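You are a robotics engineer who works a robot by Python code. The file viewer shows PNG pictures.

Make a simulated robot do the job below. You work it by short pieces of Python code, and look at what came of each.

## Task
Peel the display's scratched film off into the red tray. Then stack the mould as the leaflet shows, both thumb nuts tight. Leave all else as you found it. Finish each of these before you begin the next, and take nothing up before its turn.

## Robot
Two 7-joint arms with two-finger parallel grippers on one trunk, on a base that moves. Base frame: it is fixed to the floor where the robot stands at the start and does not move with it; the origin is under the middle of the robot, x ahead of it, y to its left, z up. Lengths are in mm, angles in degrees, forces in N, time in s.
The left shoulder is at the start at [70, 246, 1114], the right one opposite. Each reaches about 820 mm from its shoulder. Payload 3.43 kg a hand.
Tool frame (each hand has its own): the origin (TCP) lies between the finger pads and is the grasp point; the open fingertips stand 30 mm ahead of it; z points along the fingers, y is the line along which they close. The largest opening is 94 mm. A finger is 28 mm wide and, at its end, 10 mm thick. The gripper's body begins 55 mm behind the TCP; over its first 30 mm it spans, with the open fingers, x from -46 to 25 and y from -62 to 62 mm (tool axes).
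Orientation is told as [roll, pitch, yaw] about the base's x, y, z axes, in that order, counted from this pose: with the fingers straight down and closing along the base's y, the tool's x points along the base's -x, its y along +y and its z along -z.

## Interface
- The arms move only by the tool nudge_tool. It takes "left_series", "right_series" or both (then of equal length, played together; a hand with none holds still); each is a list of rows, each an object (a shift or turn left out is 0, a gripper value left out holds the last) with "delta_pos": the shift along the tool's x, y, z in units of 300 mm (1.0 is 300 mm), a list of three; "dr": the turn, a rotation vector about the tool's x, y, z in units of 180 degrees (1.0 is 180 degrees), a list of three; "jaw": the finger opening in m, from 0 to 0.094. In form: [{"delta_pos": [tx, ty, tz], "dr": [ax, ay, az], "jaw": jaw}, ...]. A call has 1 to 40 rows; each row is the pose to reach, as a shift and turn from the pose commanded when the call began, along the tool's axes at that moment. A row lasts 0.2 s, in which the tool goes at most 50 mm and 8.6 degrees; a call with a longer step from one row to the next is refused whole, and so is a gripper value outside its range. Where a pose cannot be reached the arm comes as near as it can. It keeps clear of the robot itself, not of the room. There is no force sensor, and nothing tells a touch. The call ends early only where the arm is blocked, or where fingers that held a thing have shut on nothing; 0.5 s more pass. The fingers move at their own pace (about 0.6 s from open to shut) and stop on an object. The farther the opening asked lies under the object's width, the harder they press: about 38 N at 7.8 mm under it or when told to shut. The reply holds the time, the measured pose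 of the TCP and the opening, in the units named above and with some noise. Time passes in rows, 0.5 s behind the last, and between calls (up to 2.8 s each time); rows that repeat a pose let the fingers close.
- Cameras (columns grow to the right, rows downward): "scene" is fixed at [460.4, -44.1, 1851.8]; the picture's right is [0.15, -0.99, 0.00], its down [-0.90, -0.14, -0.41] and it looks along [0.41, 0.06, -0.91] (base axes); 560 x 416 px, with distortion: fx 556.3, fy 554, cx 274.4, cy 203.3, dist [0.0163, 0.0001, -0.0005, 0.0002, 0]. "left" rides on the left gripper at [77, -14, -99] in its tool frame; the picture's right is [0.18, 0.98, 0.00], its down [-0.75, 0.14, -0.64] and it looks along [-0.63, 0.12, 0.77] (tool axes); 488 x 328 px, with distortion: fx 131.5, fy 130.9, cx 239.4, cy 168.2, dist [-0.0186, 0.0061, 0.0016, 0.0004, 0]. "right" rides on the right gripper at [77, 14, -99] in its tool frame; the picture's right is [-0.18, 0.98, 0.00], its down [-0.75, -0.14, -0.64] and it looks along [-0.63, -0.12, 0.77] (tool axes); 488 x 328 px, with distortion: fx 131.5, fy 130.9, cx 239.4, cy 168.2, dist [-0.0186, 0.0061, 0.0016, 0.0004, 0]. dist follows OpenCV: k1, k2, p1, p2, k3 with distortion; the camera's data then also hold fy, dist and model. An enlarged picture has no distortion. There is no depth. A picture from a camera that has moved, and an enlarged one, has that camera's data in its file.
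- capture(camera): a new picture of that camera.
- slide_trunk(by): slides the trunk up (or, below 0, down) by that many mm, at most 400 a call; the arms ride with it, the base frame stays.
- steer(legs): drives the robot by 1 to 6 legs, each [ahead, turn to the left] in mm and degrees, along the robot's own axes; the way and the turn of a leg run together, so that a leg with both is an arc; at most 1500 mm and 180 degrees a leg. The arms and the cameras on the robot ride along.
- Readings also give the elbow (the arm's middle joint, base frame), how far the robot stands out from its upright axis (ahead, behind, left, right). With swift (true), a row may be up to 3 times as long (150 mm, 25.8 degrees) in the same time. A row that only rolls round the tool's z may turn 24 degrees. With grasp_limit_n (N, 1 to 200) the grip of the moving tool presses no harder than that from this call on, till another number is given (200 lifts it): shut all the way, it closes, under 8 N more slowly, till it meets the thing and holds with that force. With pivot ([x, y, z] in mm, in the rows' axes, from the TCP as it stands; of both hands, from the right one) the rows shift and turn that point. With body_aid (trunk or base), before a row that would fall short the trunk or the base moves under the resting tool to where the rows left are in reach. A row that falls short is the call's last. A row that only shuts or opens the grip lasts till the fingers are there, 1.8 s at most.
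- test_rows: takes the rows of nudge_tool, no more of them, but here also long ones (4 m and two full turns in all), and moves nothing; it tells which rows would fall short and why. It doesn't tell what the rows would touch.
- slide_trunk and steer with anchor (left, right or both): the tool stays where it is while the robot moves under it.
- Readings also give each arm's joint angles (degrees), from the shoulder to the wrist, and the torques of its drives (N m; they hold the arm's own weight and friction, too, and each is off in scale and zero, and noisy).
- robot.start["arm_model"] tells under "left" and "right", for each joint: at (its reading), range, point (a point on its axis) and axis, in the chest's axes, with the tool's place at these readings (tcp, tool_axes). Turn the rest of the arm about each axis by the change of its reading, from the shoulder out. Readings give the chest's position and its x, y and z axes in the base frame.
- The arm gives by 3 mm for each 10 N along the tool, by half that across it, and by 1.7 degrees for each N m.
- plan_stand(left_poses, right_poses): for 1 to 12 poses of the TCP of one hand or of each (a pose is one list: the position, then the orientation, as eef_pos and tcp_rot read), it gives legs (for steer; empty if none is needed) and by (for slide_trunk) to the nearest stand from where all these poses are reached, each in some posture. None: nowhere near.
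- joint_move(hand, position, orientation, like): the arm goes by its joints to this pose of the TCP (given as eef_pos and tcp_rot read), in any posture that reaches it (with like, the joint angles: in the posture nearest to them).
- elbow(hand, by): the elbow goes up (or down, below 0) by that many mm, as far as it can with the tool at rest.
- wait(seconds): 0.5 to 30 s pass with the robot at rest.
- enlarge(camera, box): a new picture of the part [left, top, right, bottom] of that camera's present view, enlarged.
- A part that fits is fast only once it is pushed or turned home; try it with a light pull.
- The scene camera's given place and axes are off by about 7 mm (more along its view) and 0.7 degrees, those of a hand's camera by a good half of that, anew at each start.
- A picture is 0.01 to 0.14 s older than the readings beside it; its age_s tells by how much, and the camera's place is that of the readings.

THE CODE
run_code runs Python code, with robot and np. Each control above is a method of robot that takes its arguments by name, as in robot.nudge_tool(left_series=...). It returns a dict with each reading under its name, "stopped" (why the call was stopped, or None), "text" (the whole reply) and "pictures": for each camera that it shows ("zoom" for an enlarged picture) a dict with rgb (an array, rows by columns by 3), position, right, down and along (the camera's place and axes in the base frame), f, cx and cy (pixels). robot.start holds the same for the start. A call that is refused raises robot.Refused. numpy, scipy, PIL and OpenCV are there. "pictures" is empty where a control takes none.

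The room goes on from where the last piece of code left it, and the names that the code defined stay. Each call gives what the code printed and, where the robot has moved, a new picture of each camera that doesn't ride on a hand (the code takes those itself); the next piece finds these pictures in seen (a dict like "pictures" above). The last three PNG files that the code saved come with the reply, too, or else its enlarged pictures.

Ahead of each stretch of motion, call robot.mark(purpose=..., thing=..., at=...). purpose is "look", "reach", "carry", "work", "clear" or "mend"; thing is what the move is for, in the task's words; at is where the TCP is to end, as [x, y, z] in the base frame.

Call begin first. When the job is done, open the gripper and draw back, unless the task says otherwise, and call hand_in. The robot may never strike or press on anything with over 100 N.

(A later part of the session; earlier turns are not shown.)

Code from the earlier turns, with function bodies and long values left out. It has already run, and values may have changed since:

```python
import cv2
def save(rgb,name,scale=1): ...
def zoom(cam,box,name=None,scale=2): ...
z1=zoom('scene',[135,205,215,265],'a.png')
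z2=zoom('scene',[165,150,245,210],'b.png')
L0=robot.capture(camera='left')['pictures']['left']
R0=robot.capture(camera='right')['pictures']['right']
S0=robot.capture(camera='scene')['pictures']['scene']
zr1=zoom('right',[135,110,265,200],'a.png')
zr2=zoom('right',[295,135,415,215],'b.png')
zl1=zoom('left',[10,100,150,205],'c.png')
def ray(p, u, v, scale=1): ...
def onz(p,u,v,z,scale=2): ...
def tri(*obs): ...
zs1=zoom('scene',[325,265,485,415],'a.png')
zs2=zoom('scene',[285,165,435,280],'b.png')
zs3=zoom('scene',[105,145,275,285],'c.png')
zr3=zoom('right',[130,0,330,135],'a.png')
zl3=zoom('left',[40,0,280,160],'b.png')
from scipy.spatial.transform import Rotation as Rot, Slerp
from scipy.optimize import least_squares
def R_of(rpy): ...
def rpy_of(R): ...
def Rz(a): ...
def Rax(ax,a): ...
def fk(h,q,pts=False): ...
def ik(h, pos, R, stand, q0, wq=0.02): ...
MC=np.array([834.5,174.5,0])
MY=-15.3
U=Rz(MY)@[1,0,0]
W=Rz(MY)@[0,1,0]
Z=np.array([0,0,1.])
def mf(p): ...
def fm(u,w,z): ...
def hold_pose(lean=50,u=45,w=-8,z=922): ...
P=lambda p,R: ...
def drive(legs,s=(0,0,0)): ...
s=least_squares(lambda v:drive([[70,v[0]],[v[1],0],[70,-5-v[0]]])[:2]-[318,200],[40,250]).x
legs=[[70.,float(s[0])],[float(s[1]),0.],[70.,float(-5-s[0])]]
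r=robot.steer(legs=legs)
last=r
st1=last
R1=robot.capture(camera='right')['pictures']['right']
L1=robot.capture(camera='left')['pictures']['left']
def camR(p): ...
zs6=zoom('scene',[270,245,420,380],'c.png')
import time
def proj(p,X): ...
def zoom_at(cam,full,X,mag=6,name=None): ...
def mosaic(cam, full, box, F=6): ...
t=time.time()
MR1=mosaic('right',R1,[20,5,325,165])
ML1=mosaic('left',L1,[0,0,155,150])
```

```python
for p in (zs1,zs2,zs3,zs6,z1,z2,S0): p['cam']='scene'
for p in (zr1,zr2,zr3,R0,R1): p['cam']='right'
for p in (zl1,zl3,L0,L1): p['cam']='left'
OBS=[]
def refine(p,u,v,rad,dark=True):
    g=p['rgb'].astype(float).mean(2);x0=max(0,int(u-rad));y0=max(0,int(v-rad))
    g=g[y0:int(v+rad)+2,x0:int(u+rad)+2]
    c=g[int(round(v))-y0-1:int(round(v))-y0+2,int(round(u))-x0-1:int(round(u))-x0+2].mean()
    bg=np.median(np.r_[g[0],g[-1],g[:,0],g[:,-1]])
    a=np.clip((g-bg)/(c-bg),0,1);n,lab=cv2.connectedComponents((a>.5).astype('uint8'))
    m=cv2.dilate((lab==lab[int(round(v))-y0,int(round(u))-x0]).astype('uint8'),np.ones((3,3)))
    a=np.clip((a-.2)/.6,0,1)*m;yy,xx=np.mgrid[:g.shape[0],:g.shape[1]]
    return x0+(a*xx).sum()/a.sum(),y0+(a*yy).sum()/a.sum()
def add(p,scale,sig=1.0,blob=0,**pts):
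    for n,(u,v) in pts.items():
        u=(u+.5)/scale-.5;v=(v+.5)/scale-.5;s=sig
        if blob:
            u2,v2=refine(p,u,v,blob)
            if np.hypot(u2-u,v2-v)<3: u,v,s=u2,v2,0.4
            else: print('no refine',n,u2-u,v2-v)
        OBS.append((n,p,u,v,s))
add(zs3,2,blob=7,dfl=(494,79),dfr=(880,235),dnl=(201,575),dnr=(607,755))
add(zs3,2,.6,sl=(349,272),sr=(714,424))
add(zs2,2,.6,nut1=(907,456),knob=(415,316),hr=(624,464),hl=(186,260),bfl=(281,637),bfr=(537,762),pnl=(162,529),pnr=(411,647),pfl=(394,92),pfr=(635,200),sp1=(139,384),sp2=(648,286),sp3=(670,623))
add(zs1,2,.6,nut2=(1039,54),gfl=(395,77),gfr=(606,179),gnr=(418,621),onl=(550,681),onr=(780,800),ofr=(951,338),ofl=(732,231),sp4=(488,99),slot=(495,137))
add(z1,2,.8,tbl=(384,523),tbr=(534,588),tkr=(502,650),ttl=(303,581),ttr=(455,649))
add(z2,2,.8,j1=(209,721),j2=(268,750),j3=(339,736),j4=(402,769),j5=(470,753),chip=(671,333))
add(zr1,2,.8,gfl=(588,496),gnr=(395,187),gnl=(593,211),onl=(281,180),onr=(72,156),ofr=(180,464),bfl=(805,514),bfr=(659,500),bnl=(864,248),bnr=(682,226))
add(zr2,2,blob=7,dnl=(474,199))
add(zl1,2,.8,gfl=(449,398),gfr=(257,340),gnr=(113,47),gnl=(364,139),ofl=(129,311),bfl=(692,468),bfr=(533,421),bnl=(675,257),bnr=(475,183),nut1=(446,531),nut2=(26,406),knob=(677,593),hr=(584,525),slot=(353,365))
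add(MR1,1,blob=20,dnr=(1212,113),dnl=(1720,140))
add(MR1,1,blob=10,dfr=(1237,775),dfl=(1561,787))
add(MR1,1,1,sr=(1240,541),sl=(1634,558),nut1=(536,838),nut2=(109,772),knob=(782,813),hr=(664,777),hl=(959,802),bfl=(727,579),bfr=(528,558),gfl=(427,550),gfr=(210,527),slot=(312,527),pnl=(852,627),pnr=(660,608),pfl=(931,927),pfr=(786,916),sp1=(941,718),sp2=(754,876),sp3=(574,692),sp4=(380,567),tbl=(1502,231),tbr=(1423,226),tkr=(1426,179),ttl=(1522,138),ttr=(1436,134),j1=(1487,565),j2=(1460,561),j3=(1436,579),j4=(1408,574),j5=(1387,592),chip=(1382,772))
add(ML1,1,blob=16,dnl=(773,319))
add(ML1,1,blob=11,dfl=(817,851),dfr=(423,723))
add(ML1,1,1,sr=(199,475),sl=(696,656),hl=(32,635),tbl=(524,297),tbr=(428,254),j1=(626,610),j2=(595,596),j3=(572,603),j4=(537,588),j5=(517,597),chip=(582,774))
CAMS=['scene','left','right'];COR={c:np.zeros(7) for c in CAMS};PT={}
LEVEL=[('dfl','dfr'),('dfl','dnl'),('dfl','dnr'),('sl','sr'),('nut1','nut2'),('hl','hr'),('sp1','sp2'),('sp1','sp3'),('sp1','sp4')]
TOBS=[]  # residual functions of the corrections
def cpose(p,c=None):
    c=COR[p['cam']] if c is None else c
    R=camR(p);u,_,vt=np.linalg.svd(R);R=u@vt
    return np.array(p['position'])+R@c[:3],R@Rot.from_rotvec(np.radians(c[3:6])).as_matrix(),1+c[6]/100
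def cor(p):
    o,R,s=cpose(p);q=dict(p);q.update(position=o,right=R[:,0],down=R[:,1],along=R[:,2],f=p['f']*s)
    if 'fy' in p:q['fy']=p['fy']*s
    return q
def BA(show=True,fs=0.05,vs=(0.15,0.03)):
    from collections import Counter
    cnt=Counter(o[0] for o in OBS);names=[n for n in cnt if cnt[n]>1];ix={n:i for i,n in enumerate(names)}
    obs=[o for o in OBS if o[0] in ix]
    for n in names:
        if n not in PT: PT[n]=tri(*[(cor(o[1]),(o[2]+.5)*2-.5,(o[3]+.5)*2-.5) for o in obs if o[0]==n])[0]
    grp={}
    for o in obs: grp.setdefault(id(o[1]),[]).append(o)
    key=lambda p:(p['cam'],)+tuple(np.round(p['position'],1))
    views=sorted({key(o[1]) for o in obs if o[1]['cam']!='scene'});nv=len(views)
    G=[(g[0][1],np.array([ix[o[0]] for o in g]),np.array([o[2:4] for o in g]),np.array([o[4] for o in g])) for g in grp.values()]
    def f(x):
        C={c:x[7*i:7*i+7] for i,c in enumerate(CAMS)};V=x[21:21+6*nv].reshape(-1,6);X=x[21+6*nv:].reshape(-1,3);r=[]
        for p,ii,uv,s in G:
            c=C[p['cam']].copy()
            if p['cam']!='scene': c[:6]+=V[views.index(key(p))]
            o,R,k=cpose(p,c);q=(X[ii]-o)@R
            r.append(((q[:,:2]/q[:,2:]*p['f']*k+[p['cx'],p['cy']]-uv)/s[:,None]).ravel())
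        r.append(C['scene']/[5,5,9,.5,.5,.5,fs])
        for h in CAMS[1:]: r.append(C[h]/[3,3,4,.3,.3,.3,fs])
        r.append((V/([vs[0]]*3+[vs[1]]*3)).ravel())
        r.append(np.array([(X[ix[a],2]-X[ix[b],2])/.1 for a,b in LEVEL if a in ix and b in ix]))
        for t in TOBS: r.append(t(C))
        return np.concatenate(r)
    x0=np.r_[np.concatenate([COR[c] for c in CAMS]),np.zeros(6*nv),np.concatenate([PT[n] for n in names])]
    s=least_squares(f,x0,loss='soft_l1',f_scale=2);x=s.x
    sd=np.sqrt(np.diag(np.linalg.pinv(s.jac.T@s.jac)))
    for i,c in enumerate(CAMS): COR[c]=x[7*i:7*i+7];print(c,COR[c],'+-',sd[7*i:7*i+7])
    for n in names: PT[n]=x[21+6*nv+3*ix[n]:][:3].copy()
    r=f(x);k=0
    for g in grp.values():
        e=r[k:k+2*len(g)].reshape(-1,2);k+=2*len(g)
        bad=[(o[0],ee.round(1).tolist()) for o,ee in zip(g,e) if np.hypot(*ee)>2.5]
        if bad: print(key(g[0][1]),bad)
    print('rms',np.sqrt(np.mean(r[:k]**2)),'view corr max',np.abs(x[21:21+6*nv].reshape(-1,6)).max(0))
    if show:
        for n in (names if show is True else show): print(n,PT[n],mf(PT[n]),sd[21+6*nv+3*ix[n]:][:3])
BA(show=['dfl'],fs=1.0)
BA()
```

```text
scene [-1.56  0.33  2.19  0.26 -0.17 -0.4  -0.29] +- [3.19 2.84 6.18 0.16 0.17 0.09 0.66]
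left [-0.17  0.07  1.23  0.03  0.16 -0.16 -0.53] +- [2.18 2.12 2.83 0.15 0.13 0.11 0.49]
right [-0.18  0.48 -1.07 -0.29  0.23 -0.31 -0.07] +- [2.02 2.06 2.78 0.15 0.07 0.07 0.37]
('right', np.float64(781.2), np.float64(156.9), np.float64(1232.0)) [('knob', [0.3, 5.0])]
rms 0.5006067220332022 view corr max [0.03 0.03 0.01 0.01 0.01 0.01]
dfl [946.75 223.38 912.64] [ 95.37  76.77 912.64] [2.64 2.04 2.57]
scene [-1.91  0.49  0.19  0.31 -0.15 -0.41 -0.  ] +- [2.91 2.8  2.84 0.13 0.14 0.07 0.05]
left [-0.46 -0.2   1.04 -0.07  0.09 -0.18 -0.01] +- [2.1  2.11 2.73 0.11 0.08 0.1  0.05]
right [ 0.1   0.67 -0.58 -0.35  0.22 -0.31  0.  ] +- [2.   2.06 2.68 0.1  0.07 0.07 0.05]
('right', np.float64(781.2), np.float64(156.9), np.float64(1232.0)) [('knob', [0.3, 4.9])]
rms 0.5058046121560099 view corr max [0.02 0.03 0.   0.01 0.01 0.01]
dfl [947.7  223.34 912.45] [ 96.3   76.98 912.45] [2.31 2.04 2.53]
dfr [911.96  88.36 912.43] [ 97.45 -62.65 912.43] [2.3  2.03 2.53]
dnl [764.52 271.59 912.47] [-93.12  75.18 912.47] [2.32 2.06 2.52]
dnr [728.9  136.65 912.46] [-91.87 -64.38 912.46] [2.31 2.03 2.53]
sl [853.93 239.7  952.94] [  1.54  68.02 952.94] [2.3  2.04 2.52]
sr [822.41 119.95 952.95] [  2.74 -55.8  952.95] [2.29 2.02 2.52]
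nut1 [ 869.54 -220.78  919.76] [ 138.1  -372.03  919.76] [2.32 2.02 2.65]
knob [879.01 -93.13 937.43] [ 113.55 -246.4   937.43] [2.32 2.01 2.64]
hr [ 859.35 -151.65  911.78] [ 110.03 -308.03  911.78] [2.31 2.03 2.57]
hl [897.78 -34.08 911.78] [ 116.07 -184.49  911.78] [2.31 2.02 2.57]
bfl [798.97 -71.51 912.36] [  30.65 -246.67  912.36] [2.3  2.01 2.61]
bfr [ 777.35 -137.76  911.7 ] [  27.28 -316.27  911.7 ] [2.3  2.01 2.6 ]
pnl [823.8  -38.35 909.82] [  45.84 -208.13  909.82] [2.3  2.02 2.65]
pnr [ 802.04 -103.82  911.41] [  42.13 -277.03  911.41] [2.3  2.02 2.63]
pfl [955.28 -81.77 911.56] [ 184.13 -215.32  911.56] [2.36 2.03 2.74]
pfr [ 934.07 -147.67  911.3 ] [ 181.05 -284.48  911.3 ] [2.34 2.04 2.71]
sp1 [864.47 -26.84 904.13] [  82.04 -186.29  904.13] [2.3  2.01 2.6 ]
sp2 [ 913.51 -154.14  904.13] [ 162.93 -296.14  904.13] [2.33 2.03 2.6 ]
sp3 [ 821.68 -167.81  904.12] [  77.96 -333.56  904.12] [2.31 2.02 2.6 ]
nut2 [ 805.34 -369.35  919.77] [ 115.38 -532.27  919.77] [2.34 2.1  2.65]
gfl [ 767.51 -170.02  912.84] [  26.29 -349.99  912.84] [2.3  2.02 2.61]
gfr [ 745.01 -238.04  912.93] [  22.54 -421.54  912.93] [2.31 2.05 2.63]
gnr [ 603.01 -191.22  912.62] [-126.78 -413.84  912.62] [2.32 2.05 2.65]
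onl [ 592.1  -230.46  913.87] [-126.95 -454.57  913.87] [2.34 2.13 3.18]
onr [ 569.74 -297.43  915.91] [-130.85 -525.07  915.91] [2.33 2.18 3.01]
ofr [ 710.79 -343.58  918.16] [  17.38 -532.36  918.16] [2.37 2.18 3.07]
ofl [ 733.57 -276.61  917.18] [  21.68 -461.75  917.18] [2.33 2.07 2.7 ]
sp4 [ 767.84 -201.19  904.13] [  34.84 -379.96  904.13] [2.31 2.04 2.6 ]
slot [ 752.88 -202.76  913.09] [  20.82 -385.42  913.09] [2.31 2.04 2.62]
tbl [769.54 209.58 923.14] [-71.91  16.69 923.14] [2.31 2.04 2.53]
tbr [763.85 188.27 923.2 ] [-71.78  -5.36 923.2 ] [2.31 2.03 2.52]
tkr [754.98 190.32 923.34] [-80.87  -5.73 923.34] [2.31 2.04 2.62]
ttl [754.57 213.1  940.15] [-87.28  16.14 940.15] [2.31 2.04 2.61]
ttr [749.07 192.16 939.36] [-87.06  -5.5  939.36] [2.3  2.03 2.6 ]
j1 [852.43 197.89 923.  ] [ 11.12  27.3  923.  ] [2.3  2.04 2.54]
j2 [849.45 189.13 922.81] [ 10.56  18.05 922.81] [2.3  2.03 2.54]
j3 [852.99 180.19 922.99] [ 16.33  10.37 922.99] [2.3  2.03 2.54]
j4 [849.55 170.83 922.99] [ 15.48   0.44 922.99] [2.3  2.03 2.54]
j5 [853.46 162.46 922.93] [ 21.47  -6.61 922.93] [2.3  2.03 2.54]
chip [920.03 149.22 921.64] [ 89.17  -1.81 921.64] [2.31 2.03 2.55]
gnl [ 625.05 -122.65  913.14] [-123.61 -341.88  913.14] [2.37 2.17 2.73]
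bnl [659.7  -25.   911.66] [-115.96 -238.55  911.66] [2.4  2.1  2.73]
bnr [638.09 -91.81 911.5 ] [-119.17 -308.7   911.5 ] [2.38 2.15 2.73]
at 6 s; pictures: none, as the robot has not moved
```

```python
OBS[:]=[o for o in OBS if not(o[0]=='knob' and o[1] is MR1)]
FR1=mosaic('right',R1,[140,120,355,235]);FL1=mosaic('left',L1,[120,120,345,240])
save(FR1['rgb'],'a.png');save(FL1['rgb'],'b.png')
def set_mould():
    global MC,MY,U,W,ZP
    d=[PT[n] for n in('dfl','dfr','dnl','dnr')];c=np.mean(d,0);ZP=c[2];MC=c*[1,1,0]
    a=d[0]+d[1]-d[2]-d[3];b=d[0]+d[2]-d[1]-d[3]
    MY=np.degrees(np.arctan2(a[1]*190-b[0]*140,a[0]*190+b[1]*140));U=Rz(MY)@[1,0,0];W=Rz(MY)@[0,1,0];print('mould',c,MY,np.linalg.norm(a)/2,np.linalg.norm(b)/2)
set_mould()
def mount(h):
    s=1 if h=='right' else -1;az=np.radians(10.55*s);ti=np.radians(39.92)
    rad=np.array([np.cos(az),np.sin(az),0]);rt=np.array([-np.sin(az),np.cos(az),0]);al=-np.sin(ti)*rad+np.cos(ti)*Z
    return np.array([77.2,14.35*s,-99.3]),np.array([rt,np.cross(al,rt),al]).T
def tcp_of(p):
    o,Rm=mount(p['cam']);R=camR(p);u,_,vt=np.linalg.svd(R);R=u@vt@Rm.T
    return p['position']-R@o,R
def cap(h):
    p=robot.capture(camera=h)['pictures'][h];p['cam']=h;return p
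CMD={'left':tcp_of(L1),'right':tcp_of(R1)};JAW={'left':94.,'right':94.}
def ang(A,B): return np.degrees(np.linalg.norm(Rot.from_matrix(A@B.T).as_rotvec()))
def dense(h,wps,blend=40):
    # wps: (pos,R,jaw or None); polyline with rounded corners
    P=[CMD[h][0]];Rs=[CMD[h][1]];J=[JAW[h]]
    for w in wps:
        P.append(np.array(w[0],float));Rs.append(Rs[-1] if len(w)<2 or w[1] is None else w[1]);J.append(J[-1] if len(w)<3 or w[2] is None else w[2])
    L=[max(np.linalg.norm(P[i+1]-P[i]),ang(Rs[i+1],Rs[i])*5,1e-3) for i in range(len(P)-1)]
    s=np.r_[0,np.cumsum(L)];n=max(200,int(s[-1]*2));t=np.linspace(0,s[-1],n)
    Q=Slerp(s,Rot.from_matrix(Rs))(np.clip(t,0,s[-1])).as_quat()
    for i in range(1,n):
        if Q[i]@Q[i-1]<0:Q[i]*=-1
    A=np.c_[np.array([np.interp(t,s,np.array(P)[:,k]) for k in range(3)]).T,Q]
    k=int(blend/2/(s[-1]/n));B=A.copy()
    if len(wps)>1:
        for i in range(n):
            m=min(k,i,n-1-i);B[i]=A[i-m:i+m+1].mean(0)
    return B,np.interp(t,s,J),s[-1]
def prof(n):
    if n<=2: return np.arange(1,n+1)/n
    k=min(3,n//2);v=np.array([min(1,(i+.6)/k,(n-i-.4)/k) for i in range(n)]);return np.cumsum(v)/v.sum()
def to_rows(h,poses):
    p0,R0_=CMD[h];rows=[]
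    for p,R,j in poses:
        r={'delta_pos':(R0_.T@(p-p0)/300).tolist(),'dr':(Rot.from_matrix(R0_.T@R).as_rotvec()/np.pi).tolist()}
        if j is not None: r['jaw']=float(np.clip(j,0,94))/1000
        rows.append(r)
    return rows
def plan(left=None,right=None,v=40,blend=40,n=None):
    D={h:dense(h,w,blend) for h,w in(('left',left),('right',right)) if w}
    Lm=max(d[2] for d in D.values())
    if n is None:
        n=1
        while np.diff(np.r_[0,prof(n)]).max()*Lm>v:n+=1
    out={}
    for h,(B,J,_) in D.items():
        x=prof(n)*(len(B)-1);ar=np.arange(len(B));A=np.array([np.interp(x,ar,B[:,k]) for k in range(7)]).T;jj=np.interp(x,ar,J)
        same=np.ptp(J)<1e-6
        out[h]=[(a[:3],Rot.from_quat(a[3:]).as_matrix(),None if same else j) for a,j in zip(A,jj)]
    return out
def test(pl):
    print(robot.test_rows(**{h+'_series':to_rows(h,ps) for h,ps in pl.items()})['text'])
LOG=[];NOW={}
def status(r,hs):
    for h in hs:
        p=cap(h);NOW[h]=p;a,R=tcp_of(p);LOG.append((h,r,a,R,CMD[h]))
        print(h,'tcp',a,'m',mf(a),'rpy',rpy_of(R),'| -cmd',a-CMD[h][0],np.degrees(Rot.from_matrix(R@CMD[h][1].T).as_rotvec()),'| read-cam',r[h+'_eef_pos']-a)
        print('   w',r[h+'_gripper_width'],'q',r[h+'_joint angles'],'tq',r[h+'_joint torques'],'elbow',r[h+'_elbow'])
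    print('t',r['time'],'stopped',r['stopped'],'chest',r['chest position'])
def run(pl,**kw):
    global last
    r=robot.nudge_tool(**{h+'_series':to_rows(h,ps) for h,ps in pl.items()},**kw);last=r
    for h,ps in pl.items():
        CMD[h]=(ps[-1][0],ps[-1][1])
        js=[q[2] for q in ps if q[2] is not None]
        if js: JAW[h]=js[-1]
    extra=[l for l in r['text'].split('\n') if not l.startswith(('left_','right_','time','trunk tr','robot x','stands','chest'))]
    if extra: print(extra)
    status(r,pl.keys());return r
ZD=923.0
def hold_pose(lean=50,u=45,w=-8,dz=0):
    R=Rax(U,lean)@R_of([0,0,MY-90])
    return fm(u,w,ZD+dz)-R@np.array([-13,0,29.]),R
ph,Rh=hold_pose(dz=22)
Rl=Rax(W,-20)@R_of([0,0,MY-90]);print(Rl[:,2]@U)
knee=fm(-83,0,923.3);pl_=knee-Rl[:,2]*(30+3+35)
pl1=plan(left=[(pl_-Rl[:,2]*50,Rl,30),(pl_,Rl,30)],right=[(ph+[0,0,35],Rh,0),(ph,Rh,0)])
print(len(pl1['left']));test(pl1)
stand=[311,201.5,-2.3,1115]
for h in pl1:
    q=np.array(st1[h+'_joint angles'])
    for p,R,j in pl1[h][1::3]:
        q,e=ik(h,p,R,stand,q);print(h,mf(p).round(0),q.round(0),round(e,1))
```

```text
mould [838.27 179.98 912.45] -14.781068795612311 189.37873914534353 139.5994693971936
0.34202014332566866
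18
left hand would fall short: row 5, 6, 7, 8, 9, 10, 11, 12, 13, 14, 15, 16, 17, 18 (row 5: the arm would meet the robot's body; short by 8.0 mm and 3.0 degrees; another posture of the arm reaches the last pose; with body_aid the robot looks for a place from which the rows are in reach)
left [ -92.  272. 1128.] [166.  -2.  -7.  94.  27. -85.  12.] 0.0
left [ -99.  212. 1107.] [170.  12.  12. 104.   2. -76.  13.] 0.0
left [-106.  150. 1086.] [170.  15.  23. 113. -10. -68.   5.] 0.0
left [-113.   88. 1065.] [168.  14.  33. 119. -19. -59.  -5.] 0.0
left [-120.   26. 1043.] [164.  12.  42. 122. -28. -52. -14.] 0.0
left [-109.    0.  994.] [158.   5.  42. 121. -38. -42. -17.] 0.0
right [  30.  -34. 1126.] [ 133.    7.   55.   64.  108.  108. -167.] 0.0
right [  33.  -31. 1101.] [ 128.   12.   57.   65.  116.  101. -147.] 0.0
right [  36.  -29. 1075.] [ 124.   19.   58.   71.  124.   89. -125.] 0.0
right [  40.  -26. 1049.] [ 121.   26.   59.   79.  133.   72. -102.] 0.0
right [  43.  -23. 1023.] [119.  33.  57.  88. 141.  52. -80.] 0.0
right [ 45. -22. 981.] [115.  35.  55.  94. 146.  37. -69.] 0.0
at 6 s; pictures: scene, a.png, b.png
```

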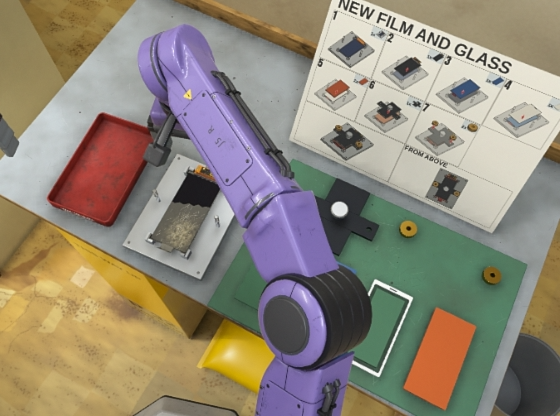

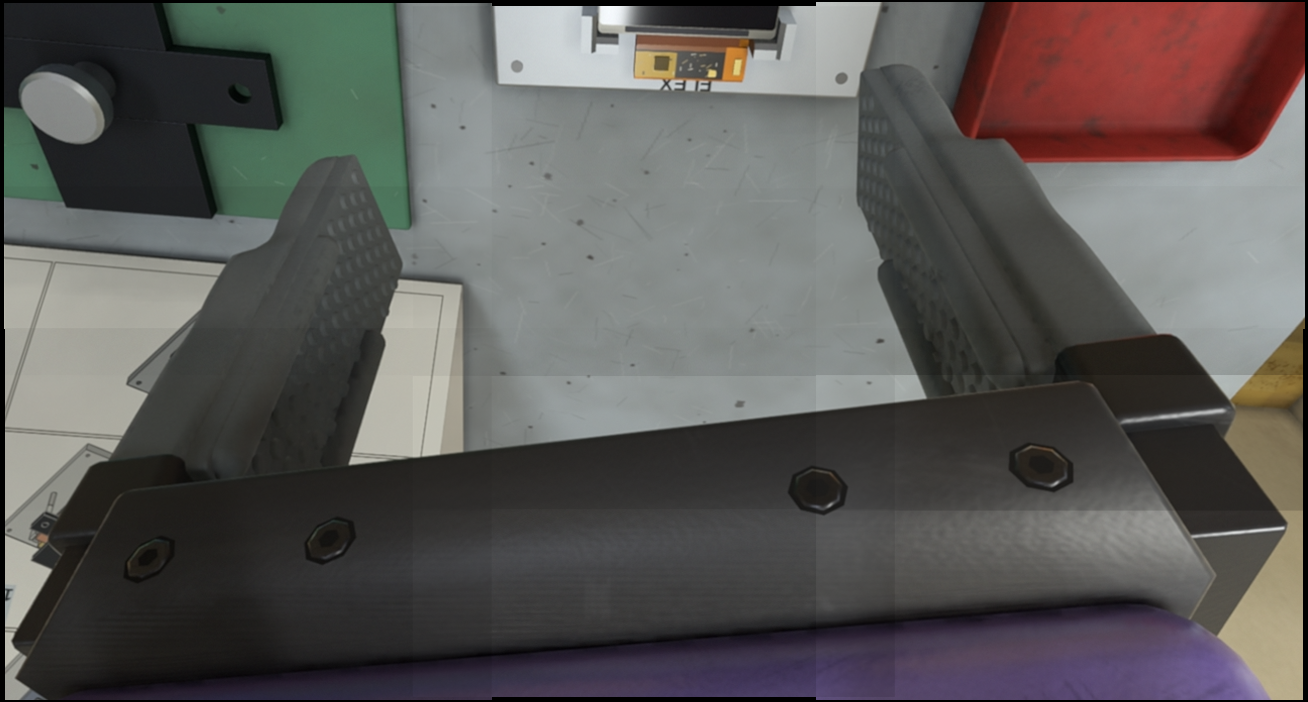

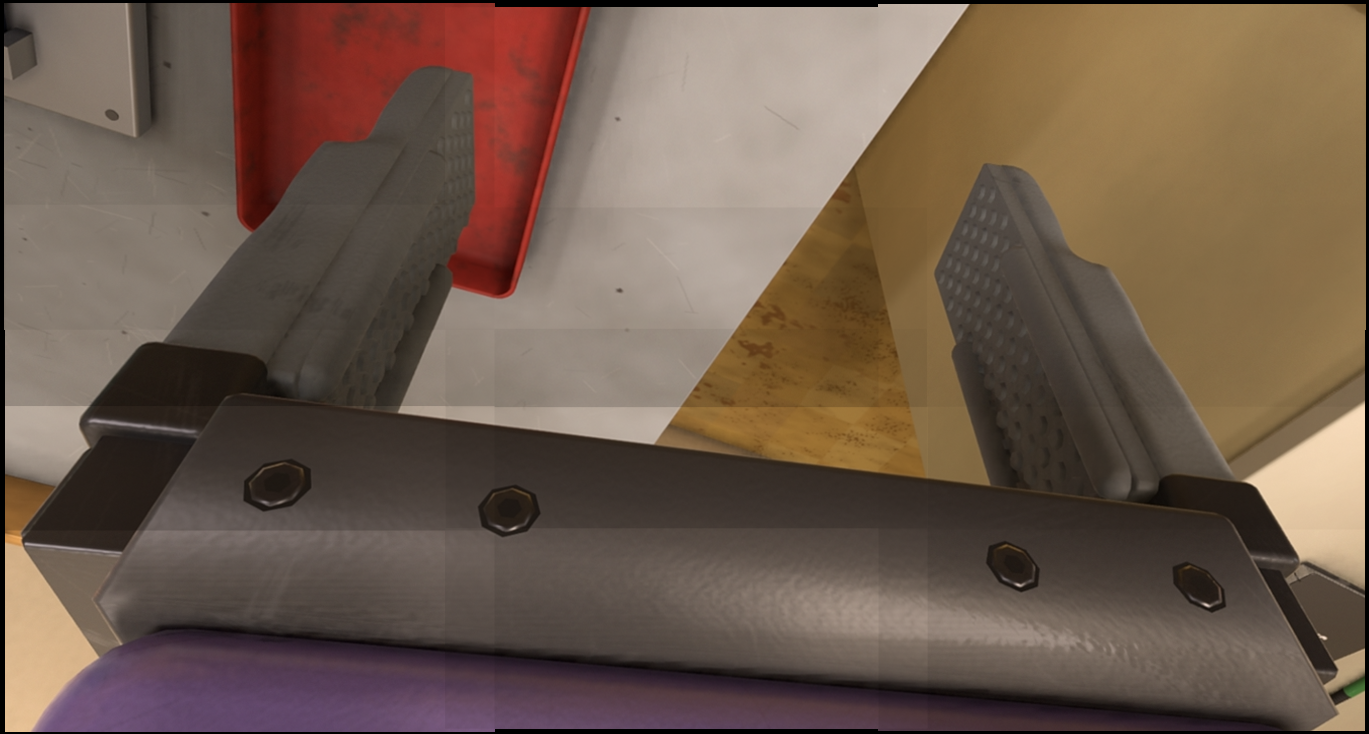

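```python
def tray_(p,u,v,scale=1):
    o,d=ray(cor(p),u,v,scale);t,R=tcp_of(p);return R.T@(o-t),R.T@d
def tplane(p,u,v,ax,val,scale=1):
    o,d=tray_(p,u,v,scale);return o+d*(val-o[ax])/d[ax]
print('R -y',[tplane(FR1,u,v,1,-46.9) for u,v in [(354,156),(402,263)]])
print('R +y',[tplane(FR1,u,v,1,46.9) for u,v in [(861,72),(857,203)]])
print('L -y',[tplane(FL1,u,v,1,-47) for u,v in [(472,74),(475,203)]])
print('L +y',[tplane(FL1,u,v,1,47) for u,v in [(985,164),(935,272)]])
print('profile R+',[tplane(FR1,u,v,0,14) for u,v in [(915,68),(962,135),(1004,140),(1050,200),(1152,337)]])
print('block',[tplane(FR1,u,v,0,16) for u,v in [(1060,350),(1175,336),(1233,410)]])
for name,wps in [('down first',[(fm(-60,230,1040),R_of([0,0,-40]),60),(pl_-Rl[:,2]*30,Rl,30),(pl_,Rl,30)]),
                 ('forward',[(fm(-20,200,1060),R_of([0,0,-40]),60),(pl_-Rl[:,2]*30,Rl,30),(pl_,Rl,30)]),
                 ('noturn',[(fm(-100,100,1050),None,60)]),
                 ('turn only',[(CMD['left'][0],R_of([0,0,-100]),60)])]:
    pl=plan(left=wps);print(name,len(pl['left']));test(pl)
```

```text
R -y [array([  9.21, -46.9 ,  33.08]), array([-17.65, -46.9 ,  33.57])]
R +y [array([12.85, 46.9 , 26.38]), array([-13.92,  46.9 ,  26.24])]
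L -y [array([ 12.12, -47.  ,  29.12]), array([-14.67, -47.  ,  29.45])]
L +y [array([10.64, 47.  , 31.64]), array([-15.94,  47.  ,  31.94])]
profile R+ [array([14.  , 54.56, 22.44]), array([14.  , 54.55,  0.11]), array([14. , 59.2, -2.8]), array([ 14.  ,  59.13, -17.79]), array([ 14.  ,  58.75, -42.49])]
block [array([ 16.  ,  48.74, -44.56]), array([ 16.  ,  59.32, -44.55]), array([ 16.  ,  59.2 , -53.97])]
down first 17
every row is in reach
forward 17
every row is in reach
noturn 8
every row is in reach
turn only 16
every row is in reach
at 6 s; pictures: scene
```

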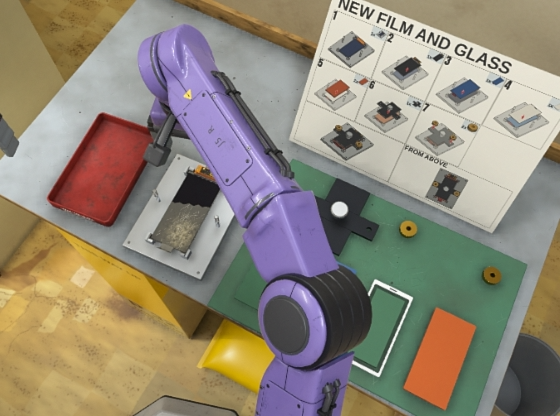

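```python
FOB=[(FR1,(354,156),(13.4,-46.9,29.8)),(FR1,(402,263),(-13.4,-46.9,29.8)),(FR1,(861,72),(13.4,46.9,29.8)),(FR1,(857,203),(-13.4,46.9,29.8)),
     (FL1,(472,74),(13.4,-47,29.8)),(FL1,(475,203),(-13.4,-47,29.8)),(FL1,(985,164),(13.4,47,29.8)),(FL1,(935,272),(-13.4,47,29.8))]
FOBW=[(p,np.array(uv),tcp_of(p)[0]+tcp_of(p)[1]@np.array(X)) for p,uv,X in FOB]
FSIG=2.5
def fres(C):
    r=[]
    for p,uv,X in FOBW:
        o,R,k=cpose(p,C[p['cam']]);q=(X-o)@R;r.append((q[:2]/q[2]*p['f']*k+[p['cx'],p['cy']]-uv)/FSIG)
    return np.concatenate(r)
TOBS[:]=[fres];BA(show=['dfl','tbl','ttl','j3','sp1']);print(fres(COR));set_mould()
ZD=np.mean([PT[f'j{i}'][2] for i in range(1,6)])
ph,Rh=hold_pose(dz=22)
knee=fm(-83,0,ZD+.3);pl_=knee-Rl[:,2]*(30+3+35)
wl=[(fm(-70,210,1050),R_of([0,0,-40]),60),(pl_-Rl[:,2]*25,Rl,30),(pl_,Rl,30)]
wr=[(ph+[0,0,35],Rh,0),(ph,Rh,0)]
pl1=plan(left=wl,right=wr,blend=80);print(len(pl1['left']));test(pl1)
Re=Rax(W,10)@R_of([0,0,MY-90])
ext=[(knee-Rl[:,2]*33,Rl,0),(fm(-25,0,ZD+110)-Re[:,2]*33,Re,0),(fm(-25,0,ZD+150)-Re[:,2]*33,Re,0),(fm(-25,180,ZD+150)-Re[:,2]*33,Re,0),(fm(-40,180,ZD+10)-Re[:,2]*33,Rl,0)]
test({'left':pl1['left']+ext,'right':pl1['right']+[(hold_pose()[0],Rh,0)]*len(ext)})
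```

```text
scene [-0.77  2.56 -2.36  0.3  -0.19 -0.4  -0.  ] +- [2.42 2.29 1.08 0.13 0.14 0.06 0.05]
left [ 0.24 -0.78 -1.31  0.05  0.07 -0.13 -0.01] +- [0.32 0.36 0.62 0.09 0.07 0.07 0.05]
right [-1.43 -0.71 -2.82 -0.32  0.25 -0.29 -0.01] +- [0.3  0.37 0.63 0.09 0.06 0.06 0.05]
rms 0.3755721061541484 view corr max [0.07 0.05 0.01 0.01 0.01 0.01]
dfl [945.21 222.94 912.81] [ 92.44  68.82 912.81] [0.53 0.33 0.66]
tbl [766.74 209.06 923.61] [-76.58   9.86 923.61] [0.45 0.34 0.71]
ttl [751.76 212.55 940.73] [-91.96   9.42 940.73] [0.45 0.38 0.98]
j3 [850.33 179.66 923.39] [ 11.74   2.77 923.39] [0.49 0.34 0.73]
sp1 [861.82 -27.6  904.44] [  75.73 -194.71  904.44] [0.63 0.46 0.84]
[-0.5  -0.16 -0.35  1.09 -0.33  0.25 -0.33 -1.42  0.59  0.26  0.36 -0.05  0.19 -0.38  0.1   0.62]
mould [835.57 179.47 912.82] -14.778497466189798 189.65327874138316 139.87846736920758
18
every row is in reach
every row is in reach
at 6 s; pictures: scene
```

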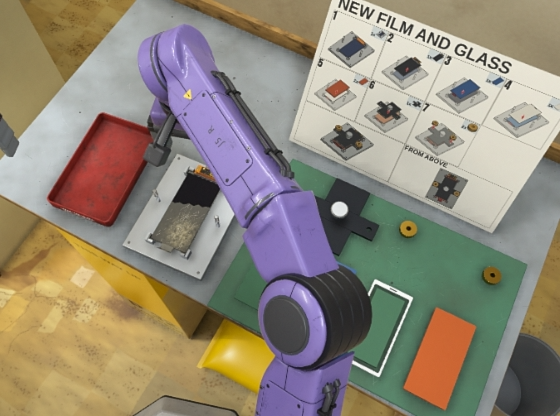

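```python
robot.mark(purpose='reach',thing="the display's scratched film",at=pl_.tolist())
r=run(pl1);st2=r
L2,R2=NOW['left'],NOW['right'];save(L2['rgb'],'a.png',2);save(R2['rgb'],'b.png',2)
```

```text
["left joints allow a turn about the tool's z of: [180.0, -220.0]", "right joints allow a turn about the tool's z of: [250.0, -120.0]"]
left tcp [734.54 204.84 987.37] m [-104.16   -1.24  987.37] rpy [  19.81   -0.18 -104.84] | -cmd [ 1.71 -1.73 -0.17] [-0.12  0.23 -0.06] | read-cam [-0.84  1.16 -0.97]
   w 30.5 q [165.1, -5.7, 36.3, 120.7, -17.8, -32.2, -37.1] tq [11.47, 5.31, -0.19, -9.02, -0.06, 0.16, -0.03] elbow [483.2, 393.3, 1386.6]
right tcp [875.25 148.88 973.55] m [ 46.16 -19.46 973.55] rpy [   0.13   50.09 -104.78] | -cmd [ 1.74  2.03 -0.4 ] [ 0.06 -0.11 -0.1 ] | read-cam [0.45 0.42 0.35]
   w 0.3 q [112.7, 35.9, 57.7, 93.7, 141.0, 37.0, -66.4] tq [16.02, -0.26, 8.54, -2.18, 0.24, -0.23, -0.08] elbow [598.6, -207.0, 1195.3]
t 9.9 stopped None chest [309.7, 200.7, 1113.7]
at 10 s; pictures: scene, a.png, b.png
```

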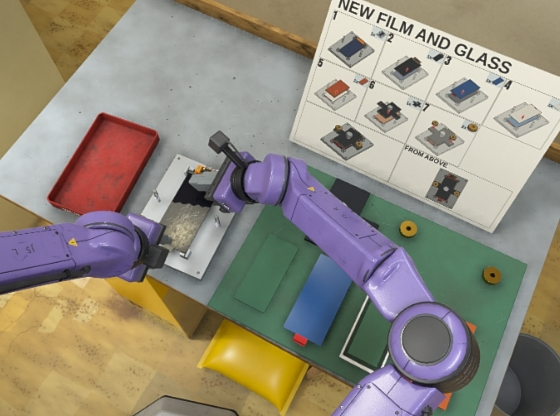

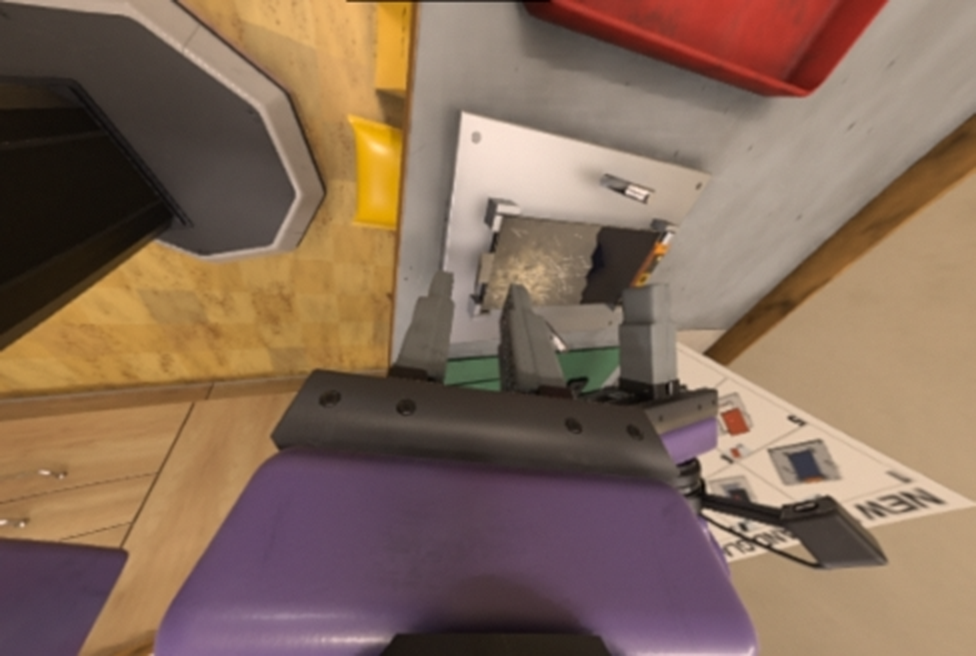

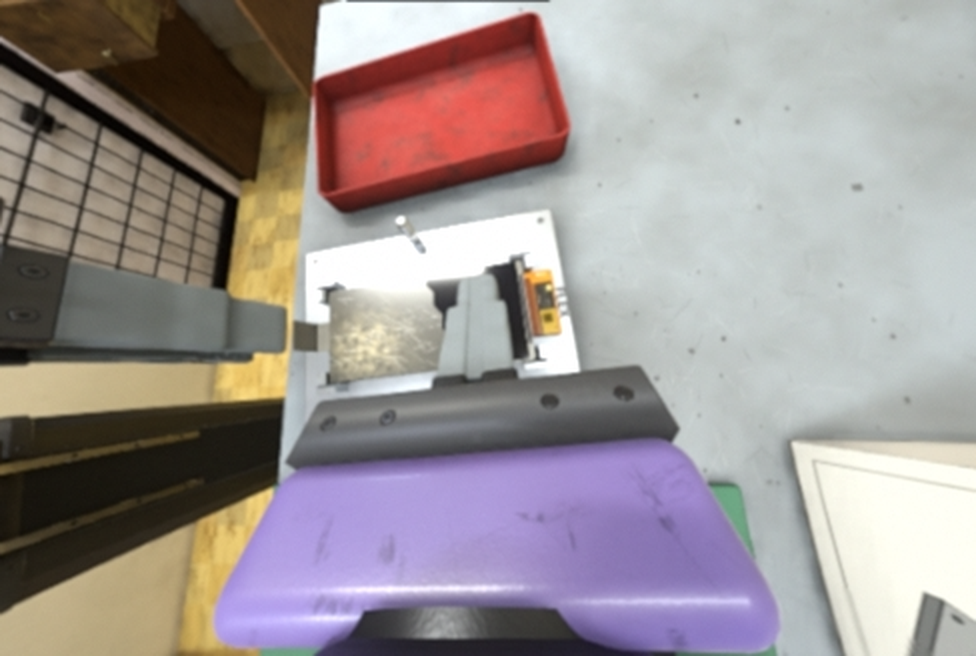

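```python
ML2=mosaic('left',L2,[205,50,362,190]);MR2=mosaic('right',R2,[125,95,300,200])
S2=cap('scene')
MS2=mosaic('scene',S2,[275,245,420,380]);MS2b=mosaic('scene',S2,[385,205,510,295]);MS2m=mosaic('scene',S2,[130,145,240,285])
save(ML2['rgb'],'a.png',1.5);save(MR2['rgb'],'b.png',1.5);save(MS2['rgb'],'c.png',1.5)
```

```text
at 10 s; pictures: a.png, b.png, c.png
```

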